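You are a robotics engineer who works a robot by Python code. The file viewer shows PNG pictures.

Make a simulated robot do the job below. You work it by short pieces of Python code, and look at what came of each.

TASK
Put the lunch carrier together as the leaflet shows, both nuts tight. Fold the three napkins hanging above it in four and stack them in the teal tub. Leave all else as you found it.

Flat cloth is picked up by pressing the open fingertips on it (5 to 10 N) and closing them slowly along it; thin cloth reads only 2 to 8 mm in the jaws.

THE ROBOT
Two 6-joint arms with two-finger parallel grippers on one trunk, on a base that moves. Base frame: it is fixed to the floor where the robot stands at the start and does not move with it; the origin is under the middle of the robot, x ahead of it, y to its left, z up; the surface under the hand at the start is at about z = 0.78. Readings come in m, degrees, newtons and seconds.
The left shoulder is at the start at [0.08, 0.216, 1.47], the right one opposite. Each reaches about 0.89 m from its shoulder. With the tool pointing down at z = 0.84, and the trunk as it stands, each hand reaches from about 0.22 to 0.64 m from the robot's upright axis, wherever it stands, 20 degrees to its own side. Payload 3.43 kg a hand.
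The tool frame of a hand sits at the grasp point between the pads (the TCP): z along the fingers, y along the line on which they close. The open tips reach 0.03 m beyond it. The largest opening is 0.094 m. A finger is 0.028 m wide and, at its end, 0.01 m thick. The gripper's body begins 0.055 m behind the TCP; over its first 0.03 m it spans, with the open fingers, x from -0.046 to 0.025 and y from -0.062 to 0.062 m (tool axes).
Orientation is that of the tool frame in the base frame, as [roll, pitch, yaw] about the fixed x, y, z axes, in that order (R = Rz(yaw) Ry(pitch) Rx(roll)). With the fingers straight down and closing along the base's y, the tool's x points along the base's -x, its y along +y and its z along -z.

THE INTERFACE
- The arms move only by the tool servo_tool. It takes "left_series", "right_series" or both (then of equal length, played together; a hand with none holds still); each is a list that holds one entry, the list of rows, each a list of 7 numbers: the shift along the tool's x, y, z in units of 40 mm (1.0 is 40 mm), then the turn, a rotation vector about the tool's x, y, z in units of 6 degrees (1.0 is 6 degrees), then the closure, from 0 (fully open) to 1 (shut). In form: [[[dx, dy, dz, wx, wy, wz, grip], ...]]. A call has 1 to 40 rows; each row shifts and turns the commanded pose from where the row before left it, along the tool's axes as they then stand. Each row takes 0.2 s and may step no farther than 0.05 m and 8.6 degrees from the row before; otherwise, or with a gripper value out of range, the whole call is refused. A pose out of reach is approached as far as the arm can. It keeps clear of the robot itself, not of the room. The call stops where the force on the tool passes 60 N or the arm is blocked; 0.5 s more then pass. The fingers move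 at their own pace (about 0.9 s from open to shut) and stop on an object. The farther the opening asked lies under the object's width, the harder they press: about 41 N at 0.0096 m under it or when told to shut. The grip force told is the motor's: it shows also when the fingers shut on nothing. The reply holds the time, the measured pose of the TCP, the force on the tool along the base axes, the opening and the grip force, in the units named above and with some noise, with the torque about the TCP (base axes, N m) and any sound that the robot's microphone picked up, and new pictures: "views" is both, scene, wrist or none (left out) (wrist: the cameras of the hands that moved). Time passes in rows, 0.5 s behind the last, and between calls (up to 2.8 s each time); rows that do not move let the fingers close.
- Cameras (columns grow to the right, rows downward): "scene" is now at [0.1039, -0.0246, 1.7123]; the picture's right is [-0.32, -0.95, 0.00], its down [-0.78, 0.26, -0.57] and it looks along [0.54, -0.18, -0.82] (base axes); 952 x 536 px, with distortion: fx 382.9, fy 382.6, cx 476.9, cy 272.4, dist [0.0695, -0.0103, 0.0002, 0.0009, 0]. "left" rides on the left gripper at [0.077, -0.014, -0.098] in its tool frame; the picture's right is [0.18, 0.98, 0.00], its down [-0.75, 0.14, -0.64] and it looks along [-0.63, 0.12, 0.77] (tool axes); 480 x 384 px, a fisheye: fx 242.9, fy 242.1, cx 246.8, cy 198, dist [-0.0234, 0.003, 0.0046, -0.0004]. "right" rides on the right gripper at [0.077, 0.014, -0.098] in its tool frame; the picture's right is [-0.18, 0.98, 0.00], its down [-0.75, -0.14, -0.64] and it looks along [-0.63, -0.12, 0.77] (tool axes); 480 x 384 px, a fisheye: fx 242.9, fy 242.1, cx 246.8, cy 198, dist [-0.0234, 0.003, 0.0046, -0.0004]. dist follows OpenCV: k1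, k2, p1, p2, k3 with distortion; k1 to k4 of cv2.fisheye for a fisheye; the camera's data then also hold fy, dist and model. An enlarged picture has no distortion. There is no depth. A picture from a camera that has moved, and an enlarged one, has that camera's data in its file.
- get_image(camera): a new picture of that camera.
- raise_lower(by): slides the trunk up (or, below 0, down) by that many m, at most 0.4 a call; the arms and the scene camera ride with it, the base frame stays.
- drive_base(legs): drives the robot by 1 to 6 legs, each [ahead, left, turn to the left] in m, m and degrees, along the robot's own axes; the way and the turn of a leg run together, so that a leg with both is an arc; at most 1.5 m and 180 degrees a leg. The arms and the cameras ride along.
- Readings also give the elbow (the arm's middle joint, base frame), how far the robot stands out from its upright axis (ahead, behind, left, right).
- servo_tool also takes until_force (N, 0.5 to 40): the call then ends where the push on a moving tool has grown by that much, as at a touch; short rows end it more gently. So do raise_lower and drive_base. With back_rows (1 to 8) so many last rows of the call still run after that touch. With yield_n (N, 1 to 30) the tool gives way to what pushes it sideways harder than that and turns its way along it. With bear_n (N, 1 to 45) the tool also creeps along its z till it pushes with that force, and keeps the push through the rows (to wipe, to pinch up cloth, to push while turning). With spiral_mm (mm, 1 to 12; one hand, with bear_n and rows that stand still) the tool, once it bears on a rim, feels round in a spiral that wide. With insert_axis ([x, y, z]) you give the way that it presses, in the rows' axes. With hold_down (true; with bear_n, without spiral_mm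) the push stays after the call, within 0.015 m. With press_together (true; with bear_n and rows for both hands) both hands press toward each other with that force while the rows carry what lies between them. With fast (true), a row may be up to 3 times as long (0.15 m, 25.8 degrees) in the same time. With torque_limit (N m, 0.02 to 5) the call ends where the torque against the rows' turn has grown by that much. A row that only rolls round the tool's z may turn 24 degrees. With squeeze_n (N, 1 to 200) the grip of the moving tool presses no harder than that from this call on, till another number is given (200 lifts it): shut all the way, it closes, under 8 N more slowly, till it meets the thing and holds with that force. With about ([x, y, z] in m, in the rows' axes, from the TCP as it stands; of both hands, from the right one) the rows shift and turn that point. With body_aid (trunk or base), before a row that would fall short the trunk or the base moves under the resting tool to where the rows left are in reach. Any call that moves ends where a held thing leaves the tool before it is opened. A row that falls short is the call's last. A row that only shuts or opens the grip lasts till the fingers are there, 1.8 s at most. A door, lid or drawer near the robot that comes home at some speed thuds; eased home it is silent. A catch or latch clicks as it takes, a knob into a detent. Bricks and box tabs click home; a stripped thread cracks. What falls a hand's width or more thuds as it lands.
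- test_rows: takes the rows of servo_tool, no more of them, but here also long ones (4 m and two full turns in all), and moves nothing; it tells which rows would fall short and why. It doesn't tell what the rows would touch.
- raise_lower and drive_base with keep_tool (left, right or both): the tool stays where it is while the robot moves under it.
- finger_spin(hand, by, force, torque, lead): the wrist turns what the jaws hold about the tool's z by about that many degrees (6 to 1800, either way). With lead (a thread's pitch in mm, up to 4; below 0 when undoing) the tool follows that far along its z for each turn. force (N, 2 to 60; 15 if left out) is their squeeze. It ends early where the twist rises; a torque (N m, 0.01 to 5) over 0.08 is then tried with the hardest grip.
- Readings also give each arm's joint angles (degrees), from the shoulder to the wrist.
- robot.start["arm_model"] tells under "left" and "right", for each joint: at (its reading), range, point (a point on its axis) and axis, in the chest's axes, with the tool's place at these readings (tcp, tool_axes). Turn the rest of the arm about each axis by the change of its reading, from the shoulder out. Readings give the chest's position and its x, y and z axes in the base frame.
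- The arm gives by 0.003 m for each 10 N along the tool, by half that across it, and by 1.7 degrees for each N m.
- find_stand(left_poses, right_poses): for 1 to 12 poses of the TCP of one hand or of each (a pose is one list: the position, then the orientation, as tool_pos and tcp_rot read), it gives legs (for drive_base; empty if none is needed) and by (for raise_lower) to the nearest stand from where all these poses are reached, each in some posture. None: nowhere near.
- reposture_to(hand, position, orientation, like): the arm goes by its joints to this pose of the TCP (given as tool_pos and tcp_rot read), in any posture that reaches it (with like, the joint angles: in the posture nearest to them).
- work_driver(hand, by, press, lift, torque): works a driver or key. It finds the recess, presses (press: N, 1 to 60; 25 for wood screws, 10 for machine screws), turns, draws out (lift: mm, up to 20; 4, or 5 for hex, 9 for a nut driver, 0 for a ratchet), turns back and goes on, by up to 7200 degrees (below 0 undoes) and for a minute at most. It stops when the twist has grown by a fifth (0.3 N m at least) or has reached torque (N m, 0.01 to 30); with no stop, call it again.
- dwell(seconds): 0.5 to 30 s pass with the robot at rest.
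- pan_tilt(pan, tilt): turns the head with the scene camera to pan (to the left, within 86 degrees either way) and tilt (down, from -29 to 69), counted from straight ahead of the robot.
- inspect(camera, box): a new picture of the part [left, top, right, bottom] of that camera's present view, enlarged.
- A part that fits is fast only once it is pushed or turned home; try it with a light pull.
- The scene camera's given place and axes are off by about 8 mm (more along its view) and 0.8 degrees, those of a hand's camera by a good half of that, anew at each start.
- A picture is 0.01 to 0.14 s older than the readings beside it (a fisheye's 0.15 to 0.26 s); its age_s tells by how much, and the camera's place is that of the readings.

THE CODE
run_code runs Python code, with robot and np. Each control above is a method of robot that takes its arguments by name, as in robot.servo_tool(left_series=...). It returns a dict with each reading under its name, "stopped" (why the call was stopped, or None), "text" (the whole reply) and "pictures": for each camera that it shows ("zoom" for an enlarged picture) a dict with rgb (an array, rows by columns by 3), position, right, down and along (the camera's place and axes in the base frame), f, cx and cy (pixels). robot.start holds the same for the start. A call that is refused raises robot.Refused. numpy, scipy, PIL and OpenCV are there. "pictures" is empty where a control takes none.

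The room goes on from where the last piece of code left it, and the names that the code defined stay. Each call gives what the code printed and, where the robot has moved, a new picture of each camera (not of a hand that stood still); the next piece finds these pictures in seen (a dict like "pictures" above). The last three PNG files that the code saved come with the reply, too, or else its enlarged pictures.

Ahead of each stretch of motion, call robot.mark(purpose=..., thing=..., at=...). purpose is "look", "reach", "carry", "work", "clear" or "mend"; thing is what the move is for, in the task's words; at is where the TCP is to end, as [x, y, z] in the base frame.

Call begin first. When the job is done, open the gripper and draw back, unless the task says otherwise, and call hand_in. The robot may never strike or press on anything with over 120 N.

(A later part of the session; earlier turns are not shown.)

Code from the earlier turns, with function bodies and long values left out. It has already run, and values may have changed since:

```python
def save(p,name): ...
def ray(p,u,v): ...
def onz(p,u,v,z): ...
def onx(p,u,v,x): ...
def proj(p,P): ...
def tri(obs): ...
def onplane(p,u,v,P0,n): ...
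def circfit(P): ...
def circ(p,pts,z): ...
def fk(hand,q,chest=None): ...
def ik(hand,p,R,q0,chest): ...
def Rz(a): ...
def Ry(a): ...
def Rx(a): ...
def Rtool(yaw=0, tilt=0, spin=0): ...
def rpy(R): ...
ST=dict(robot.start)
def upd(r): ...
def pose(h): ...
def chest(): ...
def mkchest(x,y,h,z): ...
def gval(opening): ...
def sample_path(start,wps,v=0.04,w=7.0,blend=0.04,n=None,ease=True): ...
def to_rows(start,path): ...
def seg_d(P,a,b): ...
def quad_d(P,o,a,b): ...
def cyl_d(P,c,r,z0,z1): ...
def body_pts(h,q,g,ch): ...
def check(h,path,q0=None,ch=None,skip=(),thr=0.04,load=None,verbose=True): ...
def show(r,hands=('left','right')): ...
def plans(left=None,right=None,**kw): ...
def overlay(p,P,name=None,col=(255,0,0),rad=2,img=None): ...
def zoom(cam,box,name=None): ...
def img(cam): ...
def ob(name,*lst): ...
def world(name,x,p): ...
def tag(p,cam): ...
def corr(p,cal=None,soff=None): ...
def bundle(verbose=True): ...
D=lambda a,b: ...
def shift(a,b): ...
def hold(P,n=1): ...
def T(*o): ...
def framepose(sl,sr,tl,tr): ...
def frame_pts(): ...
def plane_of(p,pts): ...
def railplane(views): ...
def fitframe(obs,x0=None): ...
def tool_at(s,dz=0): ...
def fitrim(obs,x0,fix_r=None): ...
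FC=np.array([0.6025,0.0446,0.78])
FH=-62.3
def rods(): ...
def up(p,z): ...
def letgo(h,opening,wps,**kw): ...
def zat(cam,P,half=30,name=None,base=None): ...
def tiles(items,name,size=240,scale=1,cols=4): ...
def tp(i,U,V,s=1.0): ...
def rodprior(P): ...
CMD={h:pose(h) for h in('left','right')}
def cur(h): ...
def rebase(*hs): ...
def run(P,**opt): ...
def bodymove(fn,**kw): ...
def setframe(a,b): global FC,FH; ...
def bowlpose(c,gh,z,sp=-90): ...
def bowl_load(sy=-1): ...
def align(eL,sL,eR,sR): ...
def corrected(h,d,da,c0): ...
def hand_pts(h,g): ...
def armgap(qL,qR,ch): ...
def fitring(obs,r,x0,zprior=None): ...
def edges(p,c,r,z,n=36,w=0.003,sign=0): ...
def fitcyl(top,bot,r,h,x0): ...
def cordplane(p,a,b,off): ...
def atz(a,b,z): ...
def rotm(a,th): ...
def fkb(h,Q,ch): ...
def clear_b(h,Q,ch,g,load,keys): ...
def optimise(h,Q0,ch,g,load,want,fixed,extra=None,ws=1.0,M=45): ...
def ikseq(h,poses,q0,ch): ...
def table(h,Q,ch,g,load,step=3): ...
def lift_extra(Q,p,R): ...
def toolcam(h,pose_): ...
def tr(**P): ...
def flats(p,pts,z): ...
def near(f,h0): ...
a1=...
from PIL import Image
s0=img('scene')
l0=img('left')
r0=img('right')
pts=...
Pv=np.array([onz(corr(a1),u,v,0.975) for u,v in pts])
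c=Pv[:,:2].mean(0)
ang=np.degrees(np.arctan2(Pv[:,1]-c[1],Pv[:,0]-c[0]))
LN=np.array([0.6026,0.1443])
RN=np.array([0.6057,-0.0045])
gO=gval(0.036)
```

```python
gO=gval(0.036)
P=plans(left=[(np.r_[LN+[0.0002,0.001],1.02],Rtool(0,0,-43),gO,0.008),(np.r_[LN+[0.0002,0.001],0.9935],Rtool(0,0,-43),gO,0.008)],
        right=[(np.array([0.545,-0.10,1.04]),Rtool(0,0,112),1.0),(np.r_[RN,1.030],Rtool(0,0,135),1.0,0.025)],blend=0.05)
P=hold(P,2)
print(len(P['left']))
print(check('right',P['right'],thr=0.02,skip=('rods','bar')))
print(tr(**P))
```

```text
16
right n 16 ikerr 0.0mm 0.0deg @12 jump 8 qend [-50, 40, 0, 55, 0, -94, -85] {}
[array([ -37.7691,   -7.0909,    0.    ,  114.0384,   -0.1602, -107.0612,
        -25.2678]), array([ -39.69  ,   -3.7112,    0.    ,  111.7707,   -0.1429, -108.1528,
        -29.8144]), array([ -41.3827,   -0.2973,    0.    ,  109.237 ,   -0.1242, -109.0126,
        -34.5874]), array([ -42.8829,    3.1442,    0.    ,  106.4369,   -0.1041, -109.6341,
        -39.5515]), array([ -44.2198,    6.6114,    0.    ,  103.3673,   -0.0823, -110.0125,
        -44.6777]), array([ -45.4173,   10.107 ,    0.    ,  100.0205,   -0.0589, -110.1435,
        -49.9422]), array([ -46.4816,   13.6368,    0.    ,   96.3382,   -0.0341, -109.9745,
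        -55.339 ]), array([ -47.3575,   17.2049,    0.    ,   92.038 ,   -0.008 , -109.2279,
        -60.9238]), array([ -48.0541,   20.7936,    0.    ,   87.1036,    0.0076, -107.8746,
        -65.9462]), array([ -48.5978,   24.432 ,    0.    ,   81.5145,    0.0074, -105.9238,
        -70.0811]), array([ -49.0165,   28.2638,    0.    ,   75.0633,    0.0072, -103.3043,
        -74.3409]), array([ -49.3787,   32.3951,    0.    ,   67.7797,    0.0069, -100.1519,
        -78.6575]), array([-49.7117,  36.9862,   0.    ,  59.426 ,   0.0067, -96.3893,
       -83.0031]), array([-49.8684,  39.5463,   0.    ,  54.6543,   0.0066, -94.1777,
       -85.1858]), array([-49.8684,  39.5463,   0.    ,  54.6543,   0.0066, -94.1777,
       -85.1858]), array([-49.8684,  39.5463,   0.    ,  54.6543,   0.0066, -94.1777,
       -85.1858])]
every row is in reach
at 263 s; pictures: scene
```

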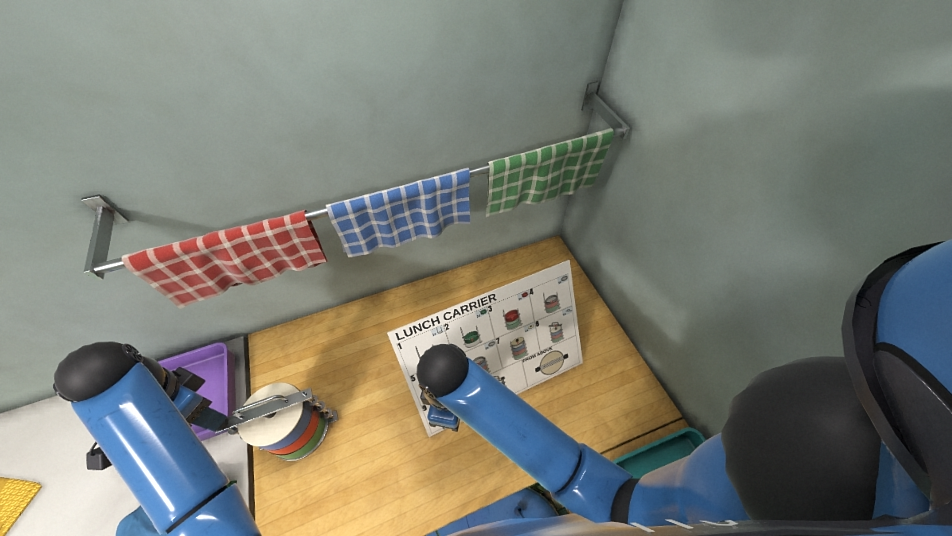

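```python
robot.mark(purpose="carry",thing="second nut",at=[0.606,-0.0045,1.03])
run(P)
b1=zat('left',[0.6026,0.1443,0.972],half=45,name='b1.png')
b2=zat('right',[0.6057,-0.0045,0.985],half=45,name='b2.png')
```

```text
t 267.0 stopped None
  left [0.6026, 0.1447, 0.9936] [179.9, 0.0, 137.2] F [-0.7, -0.7, 1.6] T [0.14, -0.05, 0.22] gap 0.037 0.1
  right [0.606, -0.0042, 1.0297] [-179.9, 0.1, -44.9] F [-0.3, -0.8, -0.7] T [0.08, 0.12, 0.09] gap 0.0259 17.1
  | left joints allow a turn about the tool's z of: [100.0, -230.0]
  | right joints allow a turn about the tool's z of: [250.0, -80.0]
  | stops so far: 1
   meas-cmd left [-0.2 -0.6  0.1] [ 0.07 -0.07  0.2 ]
   meas-cmd right [ 0.3  0.3 -0.3] [0.14 0.   0.1 ]
at 267 s; pictures: scene, right, left, b1.png, b2.png
```

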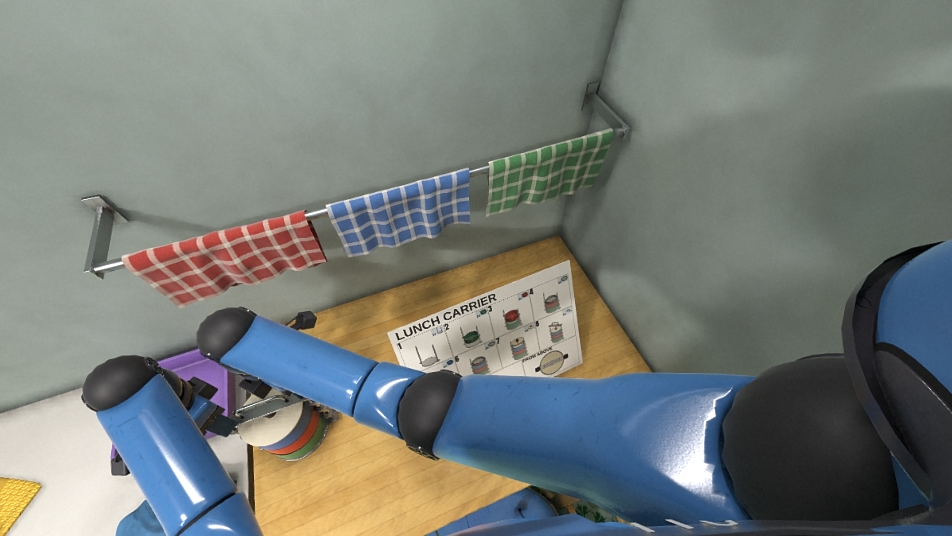

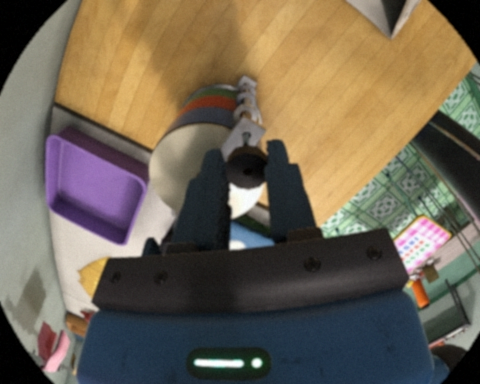

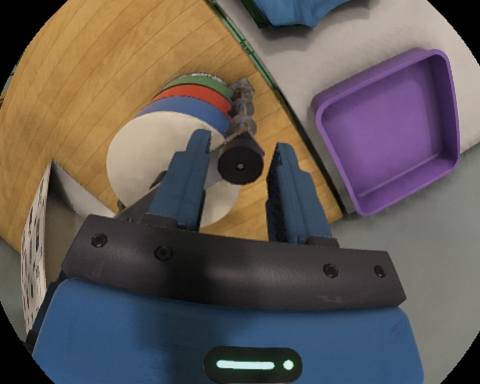

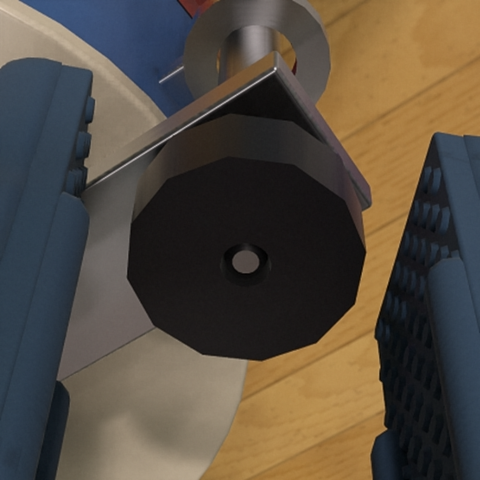

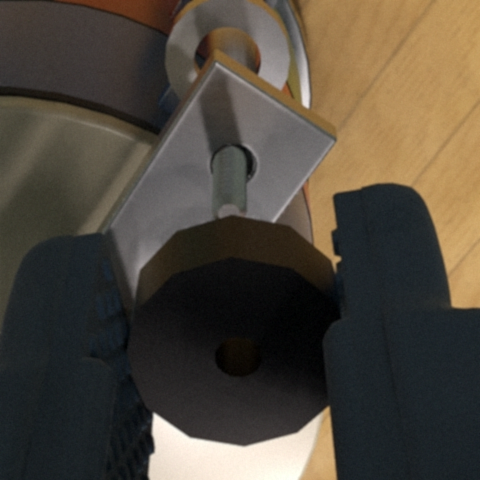

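```python
pl,Rl=pose('left'); pr,Rr=pose('right')
q=onz(corr(b1),245,261,0.9743); print('left stud',q,Rl.T@(q-pl))
ptsL=[(214,157),(270,160),(325,173),(357,206),(367,254),(357,304),(318,343),(262,360),(201,353),(152,324),(127,274),(132,222),(164,180)]
q2=onz(corr(b2),231,212,0.9743); print('right stud tip',q2,Rr.T@(q2-pr))
q3=onz(corr(b2),231,160,0.9575); print('right stud at bar',q3)
q3=onz(corr(b2),235,163,0.9575); print('right hole in bar',q3)
for zz in (0.0195,0.0205,0.0215):
    q4=onz(corr(b2),238,357,pr[2]-zz); print('nut hole',q4,Rr.T@(q4-pr))
vv=[(236,257),(288,268),(326,297),(340,345),(331,398),(297,433),(244,445),(188,436),(146,403),(129,353),(140,304),(180,270)]
for zz in (0.0195,0.0205,0.0215):
    print(flats(b2,vv,pr[2]-zz))
```

```text
left stud [0.6028 0.1443 0.9743] [-0.0004 -0.0002  0.0193]
right stud tip [ 0.6067 -0.0042  0.9743] [ 0.0006 -0.0004  0.0554]
right stud at bar [ 0.6068 -0.0042  0.9575]
right hole in bar [ 0.606  -0.0041  0.9575]
nut hole [ 0.6056 -0.0044  1.0102] [-0.0001  0.0005  0.0195]
nut hole [ 0.6052 -0.0039  1.0092] [-0.0008  0.0004  0.0205]
nut hole [ 0.6048 -0.0033  1.0082] [-0.0014  0.0003  0.0215]
(array([ 0.6058, -0.0043]), np.float64(0.013152705327747068), np.float64(22.07870916841399))
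(array([ 0.6054, -0.0037]), np.float64(0.013262578946214045), np.float64(22.078709168414253))
(array([ 0.605 , -0.0032]), np.float64(0.013372452564677548), np.float64(22.07870916841417))
at 267 s; pictures: none, as the robot has not moved
```

```python
robot.mark(purpose="work",thing="left nut",at=[0.6026,0.1443,0.9935])
pL=CMD['left'][0]+np.array([0.0002,-0.0003,0])
pR0=CMD['right'][0]; pR1=pR0+np.array([0.0016,-0.0006,0]); pR1[2]=1.020
Lp=[(pL,Rtool(0,0,-42.5),1.0)]*4+[(pL,Rtool(0,0,s),1.0) for s in (-54,-72,-89)]+[(pL,Rtool(0,0,-89),1.0)]*2
Rp=[(pR0+(pR1-pR0)*min(1,(i+1)/7),Rtool(0,0,135),1.0) for i in range(9)]
run({'left':Lp,'right':Rp},squeeze_n=20)
b1=zat('left',[0.6026,0.1443,0.972],half=45,name='b1.png')
b2=zat('right',[0.6057,-0.0045,0.980],half=45,name='b2.png')
```

```text
t 268.8 stopped None
  left [0.6031, 0.1448, 0.9939] [179.9, -0.1, 91.1] F [-0.5, 1.1, 2.3] T [0.19, -0.12, 0.05] gap 0.026 19.8
  right [0.6066, -0.0042, 1.0199] [180.0, 0.1, -44.9] F [0.1, -1.8, -0.1] T [0.27, -0.01, 0.05] gap 0.0259 17.0
  | left joints allow a turn about the tool's z of: [60.0, -280.0]
  | right joints allow a turn about the tool's z of: [250.0, -80.0]
  | stops so far: 1
   meas-cmd left [ 0.1 -0.2  0.4] [ 0.1 -0.1  0.1]
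   meas-cmd right [-0.7  0.9 -0.1] [0.07 0.07 0.1 ]
at 269 s; pictures: scene, right, left, b1.png, b2.png
```

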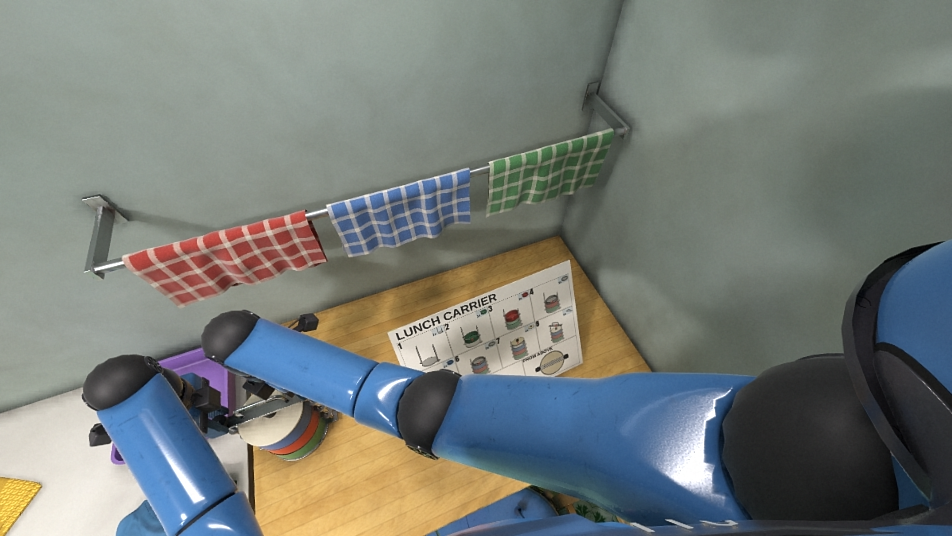

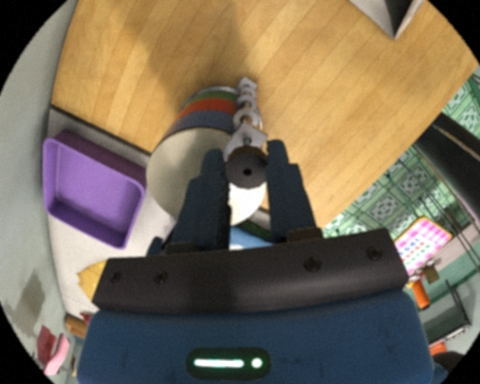

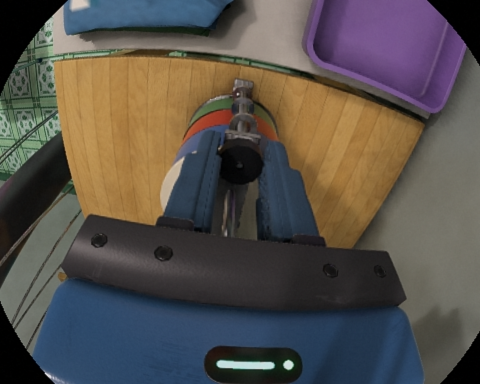

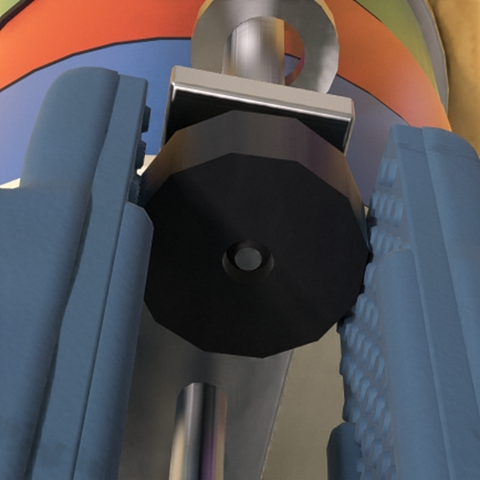

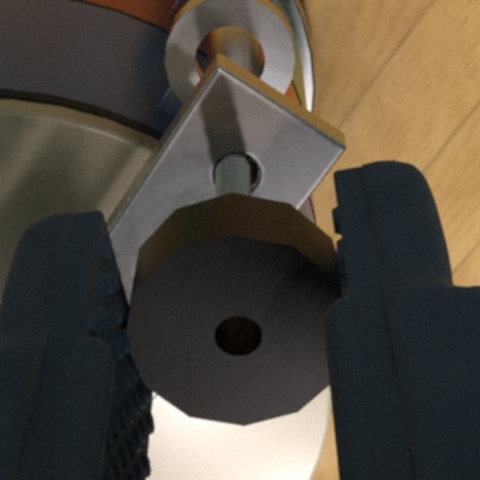

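```python
pr,Rr=pose('right')
q3=onz(corr(b2),233,170,0.9575); print('right stud at bar',q3)
q3=onz(corr(b2),237,173,0.9575); print('right hole in bar',q3)
for zz in (0.0205,0.0215,0.022):
    q4=onz(corr(b2),238.5,336,pr[2]-zz); print('nut hole',q4,Rr.T@(q4-pr))
print(CMD['right'][0],pr)
```

```text
right stud at bar [ 0.6067 -0.0041  0.9575]
right hole in bar [ 0.606  -0.0041  0.9575]
nut hole [ 0.6057 -0.004   0.9994] [-0.0008  0.0005  0.0205]
nut hole [ 0.6053 -0.0035  0.9984] [-0.0014  0.0004  0.0215]
nut hole [ 0.6051 -0.0032  0.9979] [-0.0017  0.0003  0.022 ]
[ 0.6073 -0.0051  1.02  ] [ 0.6066 -0.0042  1.0199]
at 269 s; pictures: none, as the robot has not moved
```

```python
robot.mark(purpose="carry",thing="second nut",at=[0.607,-0.0045,0.996])
p0=CMD['right'][0].copy(); p1=p0+np.array([0.0011,-0.0004,0])
zs=[1.017,1.014,1.012,1.010,1.008,1.006,1.004,1.002,1.000,0.998,0.996,0.994,0.992]
Rp=[(np.r_[p1[:2],z],Rtool(0,0,135),1.0) for z in zs]
run({'right':Rp},until_force=5)
b2=zat('right',[0.6057,-0.0045,0.975],half=45,name='b2.png')
```

```text
t 271.9 stopped stopped in row 13 (right hand): the force on the tool changed by as much as was asked; the commanded pose now lies on the row's line, as far along as the tool got
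  right [0.6079, -0.005, 0.9964] [-179.9, 0.1, -44.9] F [0.3, -1.6, 1.1] T [-0.03, 0.12, 0.0] gap 0.0258 20.0
  | right joints allow a turn about the tool's z of: [250.0, -80.0]
  | stops so far: 1
  | stopped in row 13 (right hand): the force on the tool changed by as much as was asked; the commanded pose now lies on the row's line, as far along as the tool got
   meas-cmd right [-0.5  0.5  4.4] [0.14 0.   0.1 ]
at 272 s; pictures: scene, right, b2.png
```

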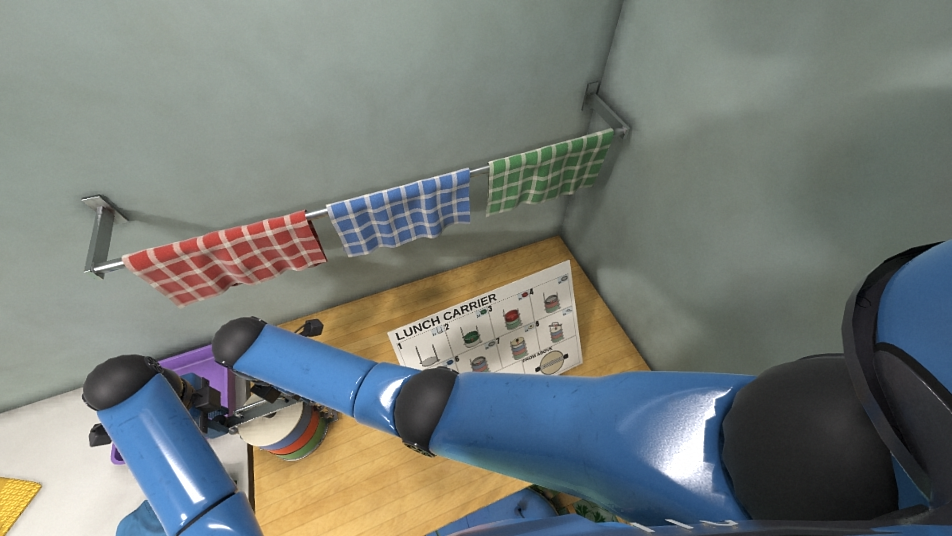

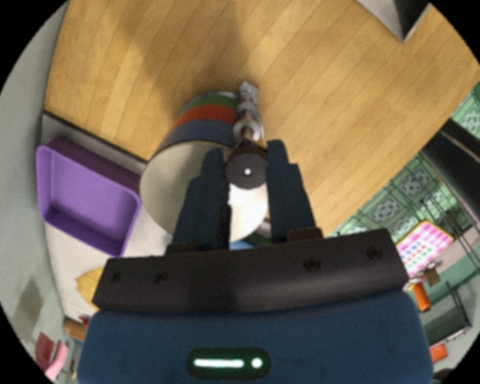

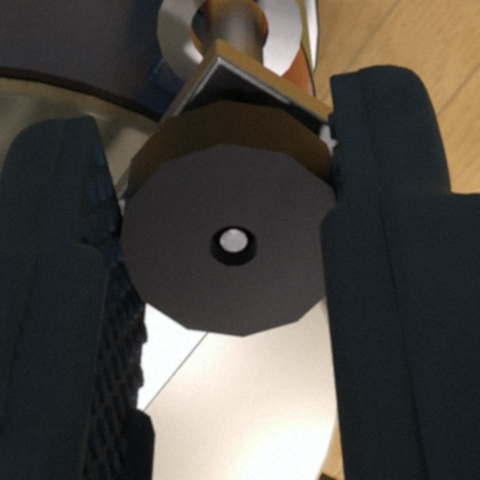

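```python
robot.mark(purpose="work",thing="right nut",at=[0.607,-0.0042,0.996])
pc=CMD['right'][0].copy(); pc[2]=0.9962; CMD['right']=(pc,CMD['right'][1])
off=np.array([-0.0012,0.0004,0]); axis_cmd=pc+Rtool(0,0,135)@off
print(axis_cmd)
Rp=[(axis_cmd-Rtool(0,0,s)@off,Rtool(0,0,s),1.0) for s in np.linspace(135,45,12)[1:]]
Rp+= [Rp[-1]]
run({'right':Rp},bear_n=4)
b2=zat('right',[0.6057,-0.0045,0.975],half=45,name='b2.png')
```

```text
[ 0.6068 -0.0044  0.9962]
t 274.4 stopped None
  right [0.6061, -0.0049, 0.9961] [179.9, -0.1, -135.2] F [0.1, -0.5, 4.0] T [0.11, 0.15, 0.09] gap 0.0256 19.0
  | right joints allow a turn about the tool's z of: [160.0, -170.0]
  | stops so far: 1
   meas-cmd right [-0.1  0.7 -0.1] [ 0.    0.14 -0.2 ]
at 274 s; pictures: scene, right, b2.png
```

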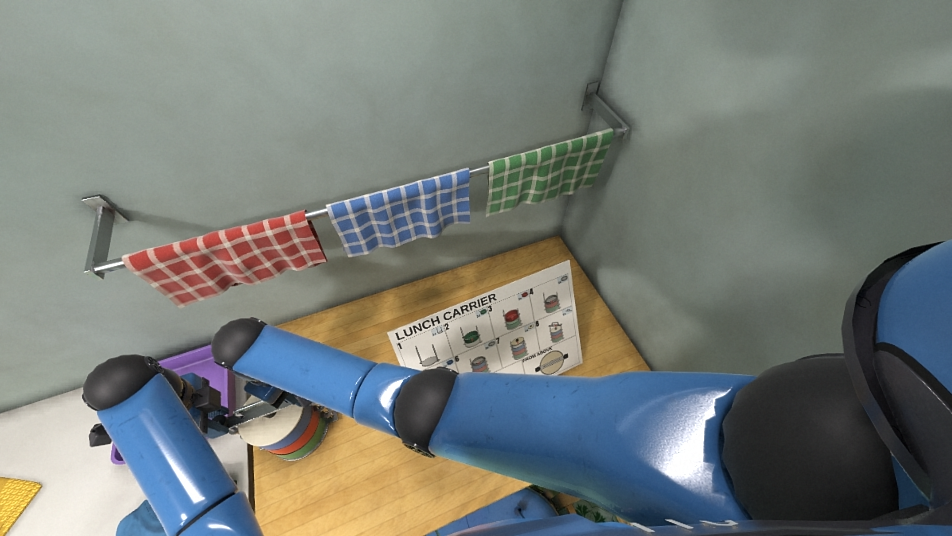

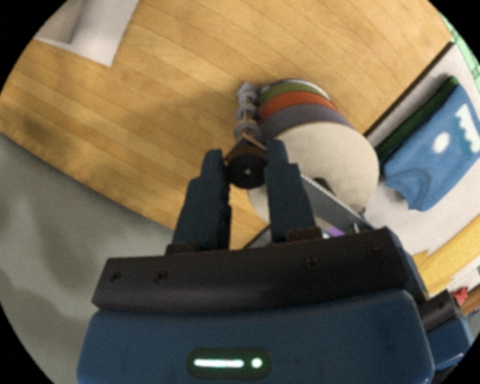

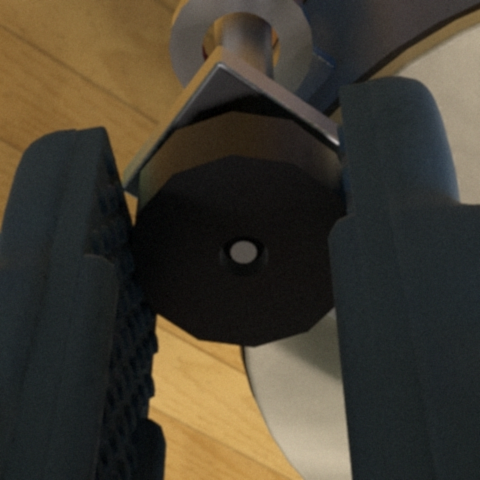

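```python
q=onz(corr(b2),244,252,0.9743); print('right stud',q)
robot.mark(purpose="work",thing="both nuts",at=[0.6066,-0.0042,0.9925])
gO=gval(0.034)
pc=CMD['right'][0].copy(); pc[2]=0.9955; CMD['right']=(pc,CMD['right'][1])
pL0=CMD['left'][0].copy(); pR0=pc.copy()
pL=np.r_[pL0[:2],0.9925]; pR=np.r_[q[0],q[1]-0.0005,0.9925]
SL=(-43,-133); SR=(135,45)
Lp=[(pL0,Rtool(0,0,-111),1.0),(pL0,Rtool(0,0,SL[1]),1.0),(pL0,Rtool(0,0,SL[1]),gO),(pL,Rtool(0,0,SL[1]),gO)]
Rp=[(pR0,Rtool(0,0,45),1.0),(pR0,Rtool(0,0,45),1.0),(pR0,Rtool(0,0,45),gO),(pR,Rtool(0,0,45),gO)]
def backfwd(p,S,n=4,nf=4,end=None):
    e=S[1] if end is None else end
    return [(p,Rtool(0,0,s),gO) for s in np.linspace(S[1],S[0],n+1)[1:]]+[(p,Rtool(0,0,S[0]),1.0)]+[(p,Rtool(0,0,s),1.0) for s in np.linspace(S[0],e,nf+1)[1:]]
Lp+=backfwd(pL,SL); Rp+=backfwd(pR,SR)
P=hold({'left':Lp,'right':Rp},1)
print(tr(**P))
run(P,squeeze_n=20)
b1=zat('left',[0.6026,0.1443,0.972],half=45,name='b1.png')
b2=zat('right',[0.6057,-0.0045,0.972],half=45,name='b2.png')
```

```text
right stud [ 0.6067 -0.0035  0.9743]
every row is in reach
t 279.0 stopped None
  left [0.6029, 0.1439, 0.9928] [179.8, 0.0, 47.3] F [-1.7, -3.1, -0.4] T [0.22, 0.0, 0.11] gap 0.026 18.4
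  right [0.6071, -0.0038, 0.9915] [-179.8, -0.1, -134.8] F [1.1, 0.6, 0.3] T [0.35, 0.21, 0.09] gap 0.0256 18.7
  | left joints allow a turn about the tool's z of: [10.0, -320.0]
  | right joints allow a turn about the tool's z of: [160.0, -170.0]
  | stops so far: 1
   meas-cmd left [-0.1 -1.1  0.3] [-0.14 -0.15  0.3 ]
   meas-cmd right [ 0.4  0.2 -1. ] [-0.21 -0.07  0.2 ]
at 279 s; pictures: scene, right, left, b1.png, b2.png
```

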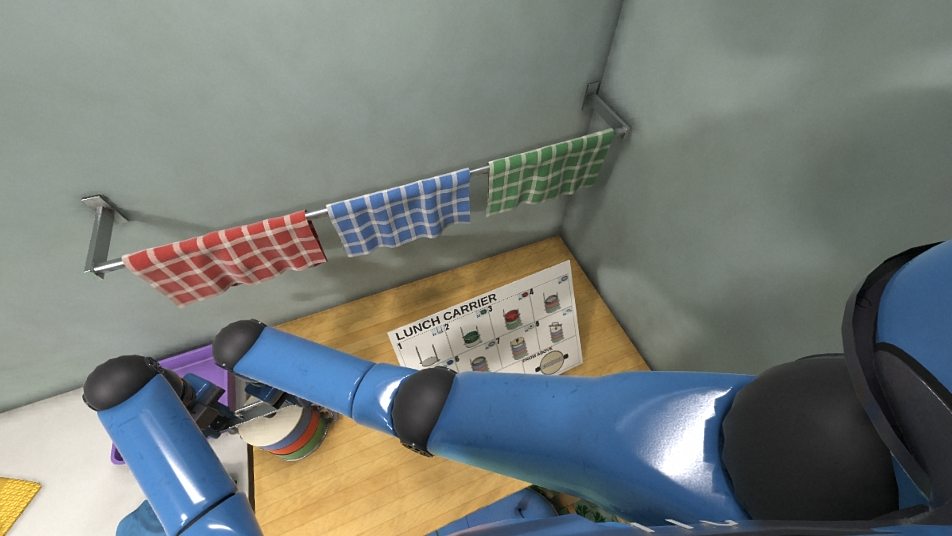

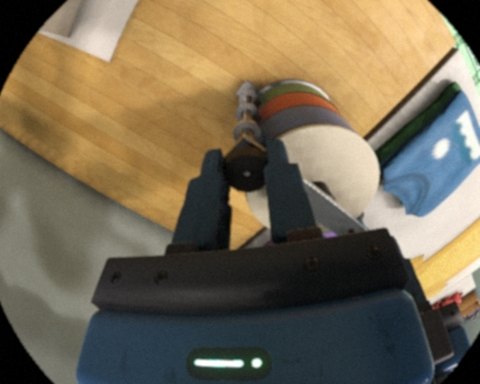

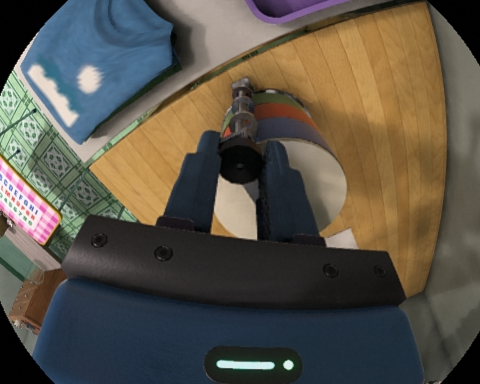

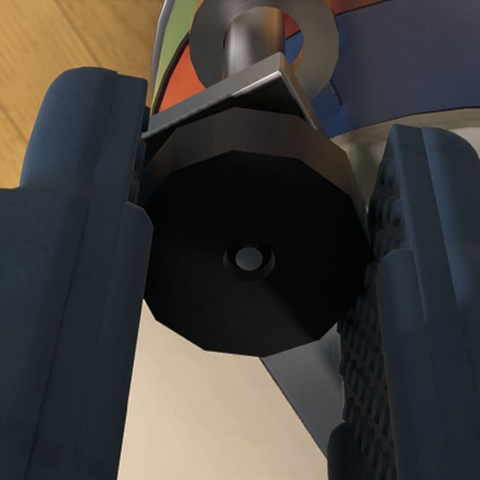

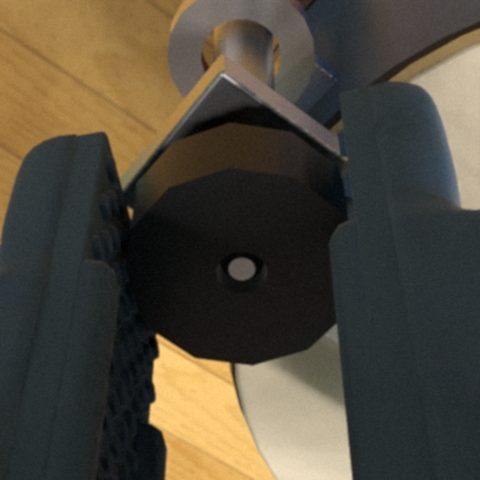

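```python
NST=0
def stroke(**opt):
    global NST
    Lp=[(pL,CMD['left'][1],gO)]+backfwd(pL,SL); Rp=[(pR,CMD['right'][1],gO)]+backfwd(pR,SR)
    P=hold({'left':Lp,'right':Rp},1)
    import io,contextlib
    with contextlib.redirect_stdout(io.StringIO()):
        r=run(P,**opt)
    NST+=1
    print(NST,'t',ST['t'],'stop',ST['stopped'],'| L',ST['left_tool_pos'],ST['left_tcp_rot'][2],ST['left_wrist_force'],'Tz',ST['left_torque'][2],ST['left_finger_gap'],'| R',ST['right_tool_pos'],ST['right_tcp_rot'][2],ST['right_wrist_force'],'Tz',ST['right_torque'][2],ST['right_finger_gap'])
    return ST['stopped'] is not None or max(ST['left_torque'][2],ST['right_torque'][2])>0.25 or max(ST['left_finger_gap'],ST['right_finger_gap'])>0.0275
for i in range(4):
    if stroke(): break
b1=zat('left',[0.6026,0.1443,0.972],half=45,name='b1.png')
b2=zat('right',[0.6057,-0.0045,0.972],half=45,name='b2.png')
```

```text
1 t 282.9 stop None | L [0.6029, 0.1439, 0.9924] 47.3 [0.0, -0.5, 0.4] Tz 0.07 0.026 | R [0.6065, -0.0044, 0.9915] -134.7 [-0.8, -0.5, 1.3] Tz 0.06 0.0258
2 t 287.4 stop None | L [0.6033, 0.1442, 0.9927] 47.0 [0.0, -1.5, 1.5] Tz 0.12 0.026 | R [0.6065, -0.0044, 0.9918] -135.0 [-0.5, -1.5, 1.3] Tz -0.01 0.0256
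3 t 291.7 stop None | L [0.6034, 0.1444, 0.9937] 47.0 [0.8, -1.3, 1.5] Tz 0.04 0.026 | R [0.6068, -0.0041, 0.9911] -134.9 [-1.3, -0.6, -0.5] Tz 0.08 0.0256
4 t 295.9 stop None | L [0.6035, 0.1443, 0.9936] 47.0 [3.1, -0.7, 1.2] Tz 0.12 0.026 | R [0.6068, -0.0046, 0.9911] -134.8 [-2.1, -2.4, 0.7] Tz -0.09 0.0256
at 296 s; pictures: scene, b1.png, b2.png
```

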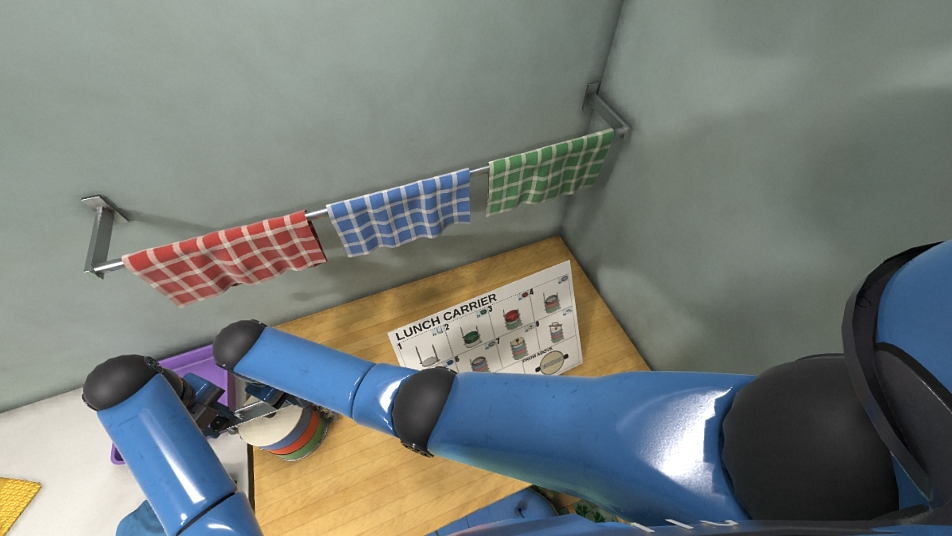

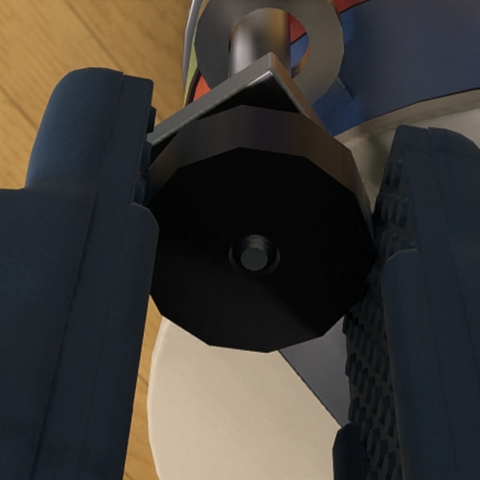

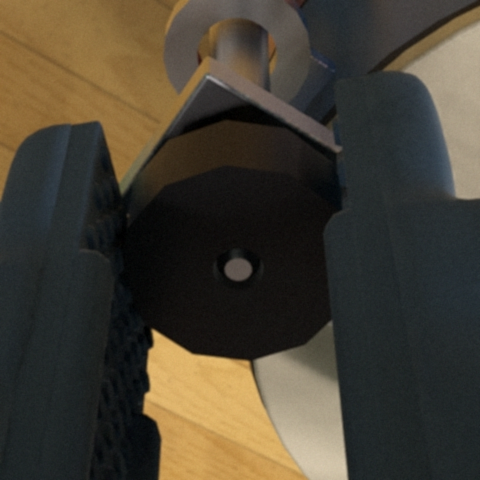

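```python
for i in range(5):
    if stroke(): break
b1=zat('left',[0.6026,0.1443,0.972],half=45,name='b1.png')
b2=zat('right',[0.6057,-0.0045,0.972],half=45,name='b2.png')
```

```text
5 t 299.8 stop None | L [0.6035, 0.1442, 0.9938] 46.9 [0.6, -2.1, 2.2] Tz 0.04 0.026 | R [0.6072, -0.0042, 0.9914] -135.0 [0.9, 1.5, 0.3] Tz -0.13 0.0256
6 t 303.7 stop None | L [0.6034, 0.144, 0.9936] 46.9 [1.2, -4.7, 1.0] Tz 0.2 0.026 | R [0.607, -0.0042, 0.9913] -134.7 [-1.7, 0.8, 0.1] Tz -0.06 0.0256
7 t 307.6 stop None | L [0.6034, 0.1439, 0.9935] 47.1 [3.7, -1.9, -1.3] Tz 0.21 0.026 | R [0.6068, -0.0044, 0.9916] -135.0 [-2.5, -0.5, 0.9] Tz 0.04 0.0256
8 t 311.5 stop None | L [0.6038, 0.1441, 0.9935] 46.9 [2.2, -0.5, 0.1] Tz 0.08 0.026 | R [0.6067, -0.0046, 0.9916] -134.9 [-0.8, -2.4, 1.1] Tz -0.03 0.0256
9 t 315.5 stop None | L [0.6036, 0.1442, 0.9934] 47.1 [1.8, -0.9, -0.5] Tz 0.03 0.026 | R [0.6069, -0.0042, 0.9918] -134.7 [-0.7, -2.0, 1.6] Tz -0.09 0.0256
at 316 s; pictures: scene, b1.png, b2.png
```

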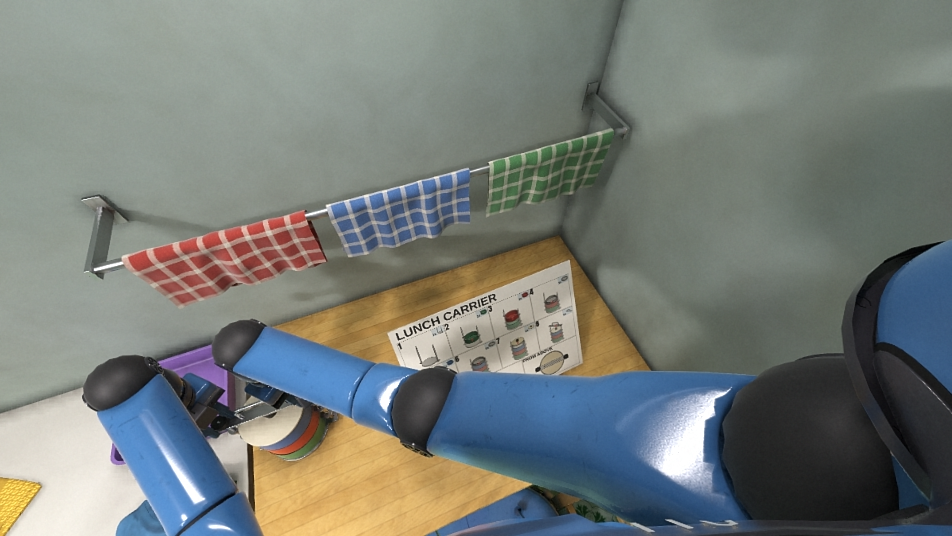

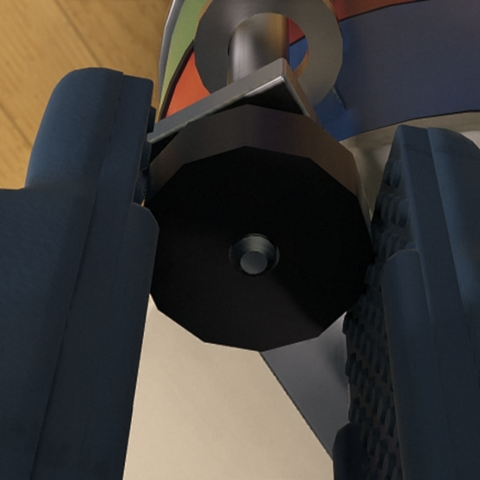

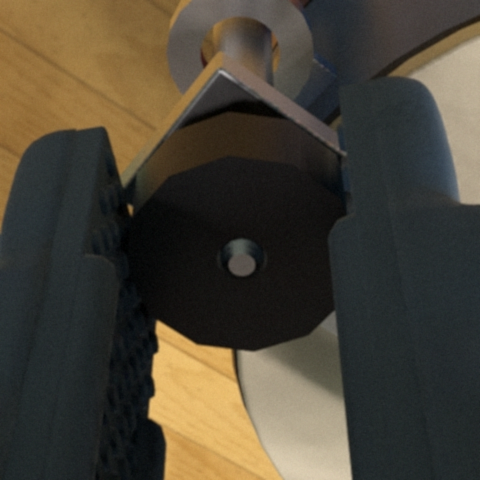

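```python
import io,contextlib
def rep(tag=''):
    print(tag,'t',ST['t'],'stop',ST['stopped'],'| L',ST['left_tool_pos'],'spin',round((ST['left_tcp_rot'][2])-180,1),ST['left_wrist_force'],'T',ST['left_torque'],ST['left_finger_gap'],ST['left_finger_force'],'| R',ST['right_tool_pos'],'spin',round(ST['right_tcp_rot'][2]+180,1),ST['right_wrist_force'],'T',ST['right_torque'],ST['right_finger_gap'],ST['right_finger_force'])
def q_run(P,**opt):
    with contextlib.redirect_stdout(io.StringIO()):
        return run(P,**opt)
def stroke2(tl=0.3,**opt):
    global NST
    Lp=[(pL,CMD['left'][1],gO)]+backfwd(pL,SL); Rp=[(pR,CMD['right'][1],gO)]+backfwd(pR,SR)
    q_run({'left':Lp[:6],'right':Rp[:6]},**opt)
    q_run(hold({'left':Lp[6:],'right':Rp[6:]},1),torque_limit=tl)
    NST+=1; rep(NST)
    return ST['stopped'] is not None or max(ST['left_torque'][2],ST['right_torque'][2])>0.3
for i in range(4):
    if stroke2(): break
b1=zat('left',[0.6026,0.1443,0.972],half=45,name='b1.png')
b2=zat('right',[0.6057,-0.0045,0.972],half=45,name='b2.png')
```

```text
10 t 320.0 stop None | L [0.6035, 0.1442, 0.9935] spin -133.0 [2.7, -2.5, 1.7] T [0.19, -0.02, 0.21] 0.026 16.8 | R [0.607, -0.0042, 0.9915] spin 45.3 [-1.2, 0.1, 1.0] T [-0.04, 0.04, -0.09] 0.0256 16.7
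11 t 324.2 stop None | L [0.6036, 0.1443, 0.9923] spin -133.0 [2.8, -4.0, 1.1] T [0.16, 0.17, 0.13] 0.026 18.6 | R [0.607, -0.0044, 0.9913] spin 45.2 [-1.7, -0.2, -0.4] T [0.05, 0.11, -0.02] 0.0255 18.5
12 t 328.8 stop None | L [0.604, 0.1449, 0.9928] spin -133.1 [1.8, -2.3, 0.9] T [0.32, -0.33, -0.07] 0.0246 16.5 | R [0.6072, -0.0041, 0.9917] spin 45.3 [0.8, 1.5, 2.0] T [0.23, 0.12, -0.06] 0.0253 18.5
13 t 332.5 stop stopped in row 2 (left hand): the torque grew by the amount asked; the commanded pose is now the measured one | L [0.6027, 0.1446, 0.9927] spin -54.4 [-0.8, -2.0, 1.2] T [0.31, 0.14, 0.1] 0.0244 17.7 | R [0.6072, -0.0044, 0.9912] spin 123.3 [0.1, -1.3, -0.5] T [0.07, 0.29, -0.1] 0.0253 19.2
at 333 s; pictures: scene, right, left, b1.png, b2.png
```

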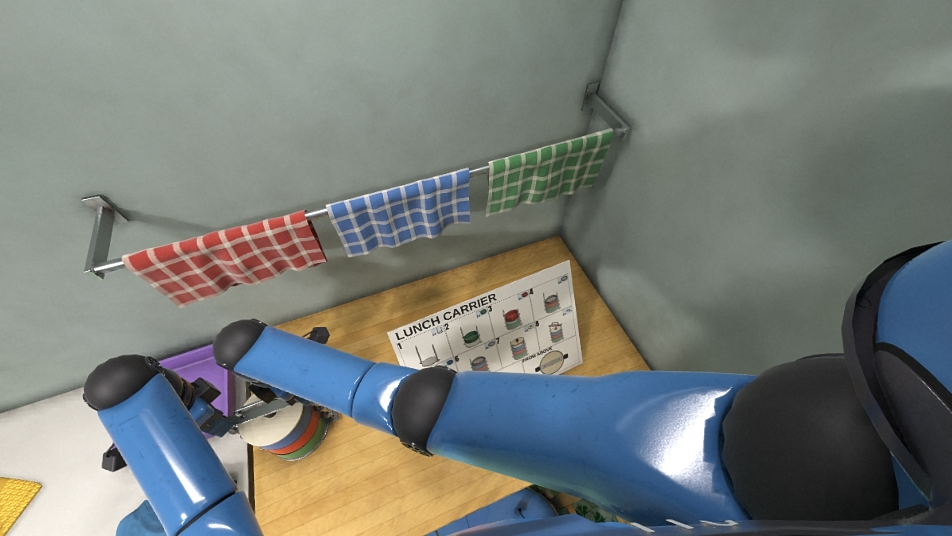

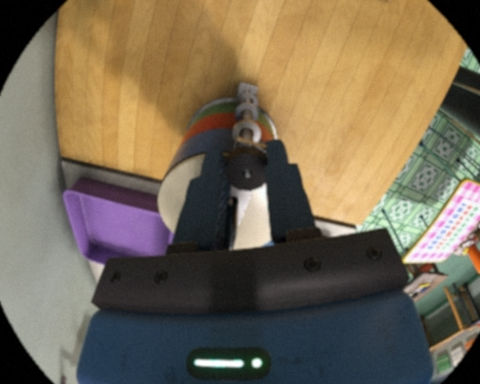

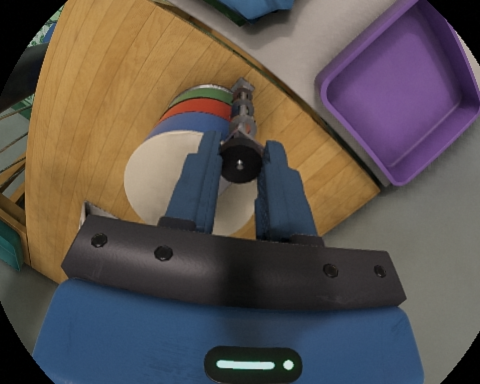

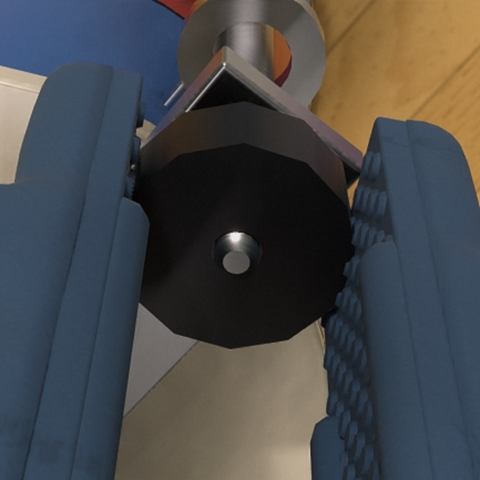

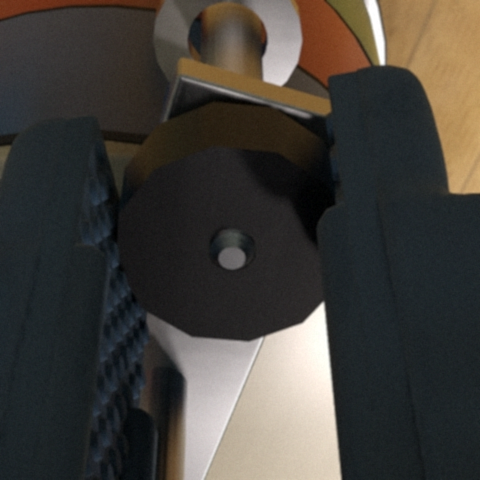

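```python
rebase('left','right')
def spin_of(h):
    R=pose(h)[1]; s=np.degrees(np.arctan2(R[1,0],R[0,0]))-180
    return (s+180)%360-180
def roll(hs,deg,step,**opt):
    n=int(round(abs(deg)/step)); row=[0,0,0,0,0,np.sign(deg)*abs(deg)/n/6.0,1.0]
    pre=opt.pop('pre',0)
    kw={h+'_series':[[[0,0,0,0,0,0,1.0]]*pre+[row]*n+[[0,0,0,0,0,0,1.0]]] for h in hs}
    r=robot.servo_tool(**kw,**opt); upd(r); rebase(*hs); rep(); 
    for l in r['text'].split('\n'):
        if 'sound' in l or 'hear' in l or 'click' in l or 'crack' in l: print(l)
    return r
print(spin_of('left'),spin_of('right'))
r=roll(('left','right'),60,3.0,pre=2,squeeze_n=200,torque_limit=0.5)
print(r['text'])
b1=zat('left',[0.6026,0.1443,0.972],half=45,name='b1.png')
b2=zat('right',[0.6057,-0.0045,0.972],half=45,name='b2.png')
```

```text
-54.400000000000006 123.30000000000001
 t 336.4 stop stopped in row 10 (left hand): the torque grew by the amount asked; the commanded pose is now the measured one | L [0.603, 0.1447, 0.9927] spin -73.6 [0.1, -0.6, 1.1] T [0.27, -0.05, 0.05] 0.0239 39.9 | R [0.607, -0.0044, 0.9912] spin 103.3 [0.0, -1.7, -0.1] T [0.08, 0.18, -0.19] 0.0251 39.4
t: 336.4
left_tool_pos: [0.603, 0.1447, 0.9927]
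left_tcp_rot: [180.0, -0.2, 106.4]
left_wrist_force: [0.1, -0.6, 1.1]
left_torque: [0.27, -0.05, 0.05]
left_finger_gap: 0.0239
left_finger_force: 39.9
left_joint angles: [23.4, 8.0, 0.0, 97.1, -0.2, -105.0, -97.0]
left_elbow: [0.313, 0.019, 1.151]
right_tool_pos: [0.607, -0.0044, 0.9912]
right_tcp_rot: [179.9, -0.1, -76.7]
right_wrist_force: [0.0, -1.7, -0.1]
right_torque: [0.08, 0.18, -0.19]
right_finger_gap: 0.0251
right_finger_force: 39.4
right_joint angles: [-49.8, 41.1, 0.0, 44.8, 0.0, -86.0, -53.5]
right_elbow: [0.404, -0.244, 1.256]
left joints allow a turn about the tool's z of: [70.0, -260.0]
right joints allow a turn about the tool's z of: [220.0, -110.0]
trunk travel left (down, up): [-0.836, 0.004]
robot x, y, heading: [0.1498, -0.2331, -0.2]
stands out: [0.51, 0.39, 0.47, 0.38]
chest position: [0.1524, -0.2311, 1.5045]
chest axes: [[1.0, -0.0011, 0.0], [0.0011, 1.0, -0.0001], [0.0, 0.0001, 1.0]]
head pan, tilt: [-18.4, 55.5]
stops so far: 1
stopped in row 10 (left hand): the torque grew by the amount asked; the commanded pose is now the measured one
at 336 s; pictures: scene, right, left, b1.png, b2.png
```

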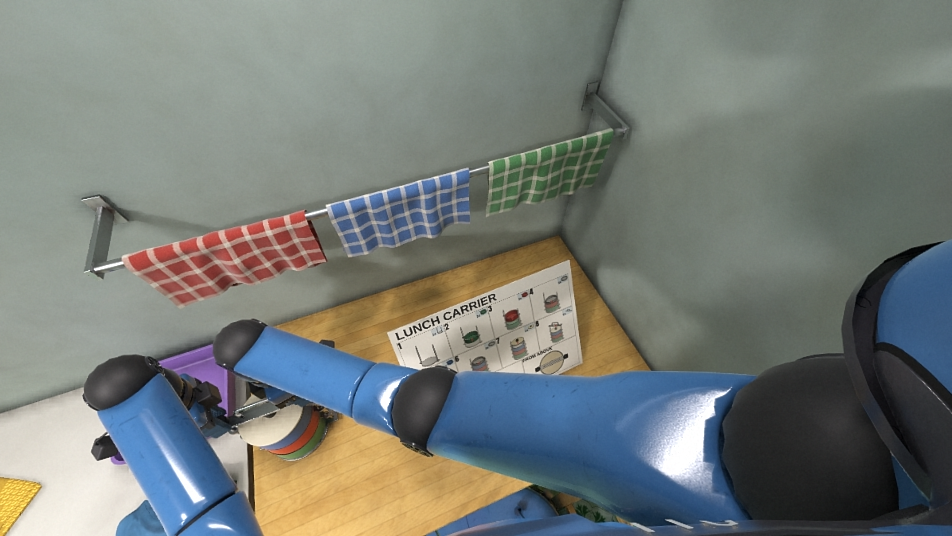

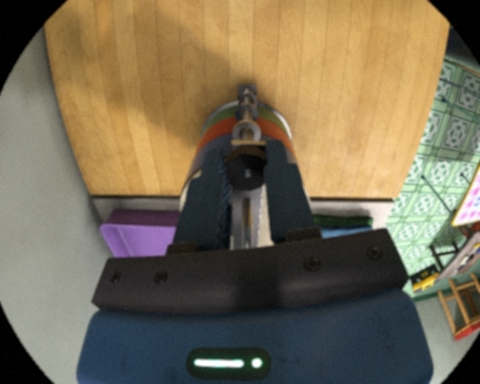

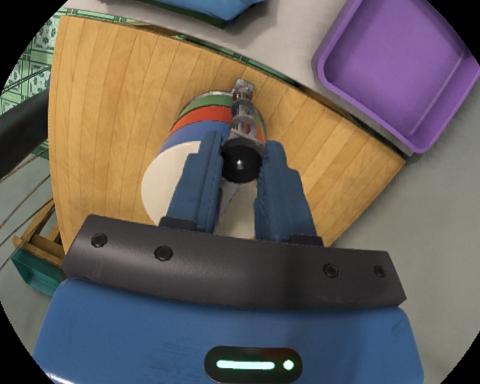

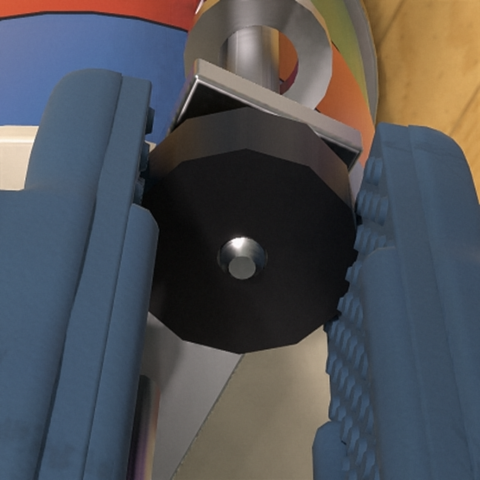

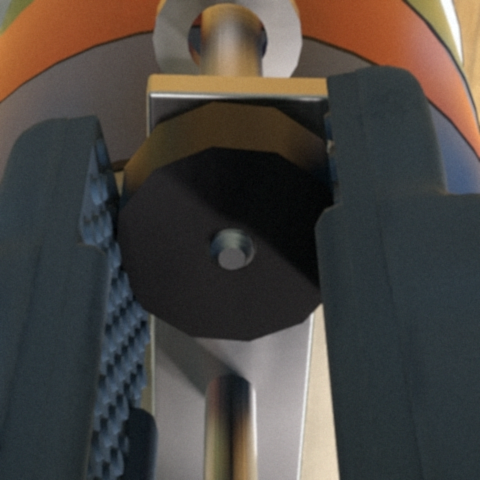

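```python
robot.mark(purpose="work",thing="right nut",at=[0.607,-0.0044,0.991])
r=roll(('right',),58,3.6,torque_limit=0.5)
b2=zat('right',[0.6057,-0.0045,0.972],half=45,name='b2.png')
```

```text
t 340.2 stop None | L [0.603, 0.1447, 0.9926] spin -73.1 [-0.2, -1.9, 0.7] T [0.32, 0.0, 0.16] 0.0239 39.3 | R [0.607, -0.0044, 0.991] spin 45.6 [-0.6, -0.7, 0.4] T [0.03, 0.15, 0.02] 0.0251 40.2
at 340 s; pictures: scene, right, b2.png
```

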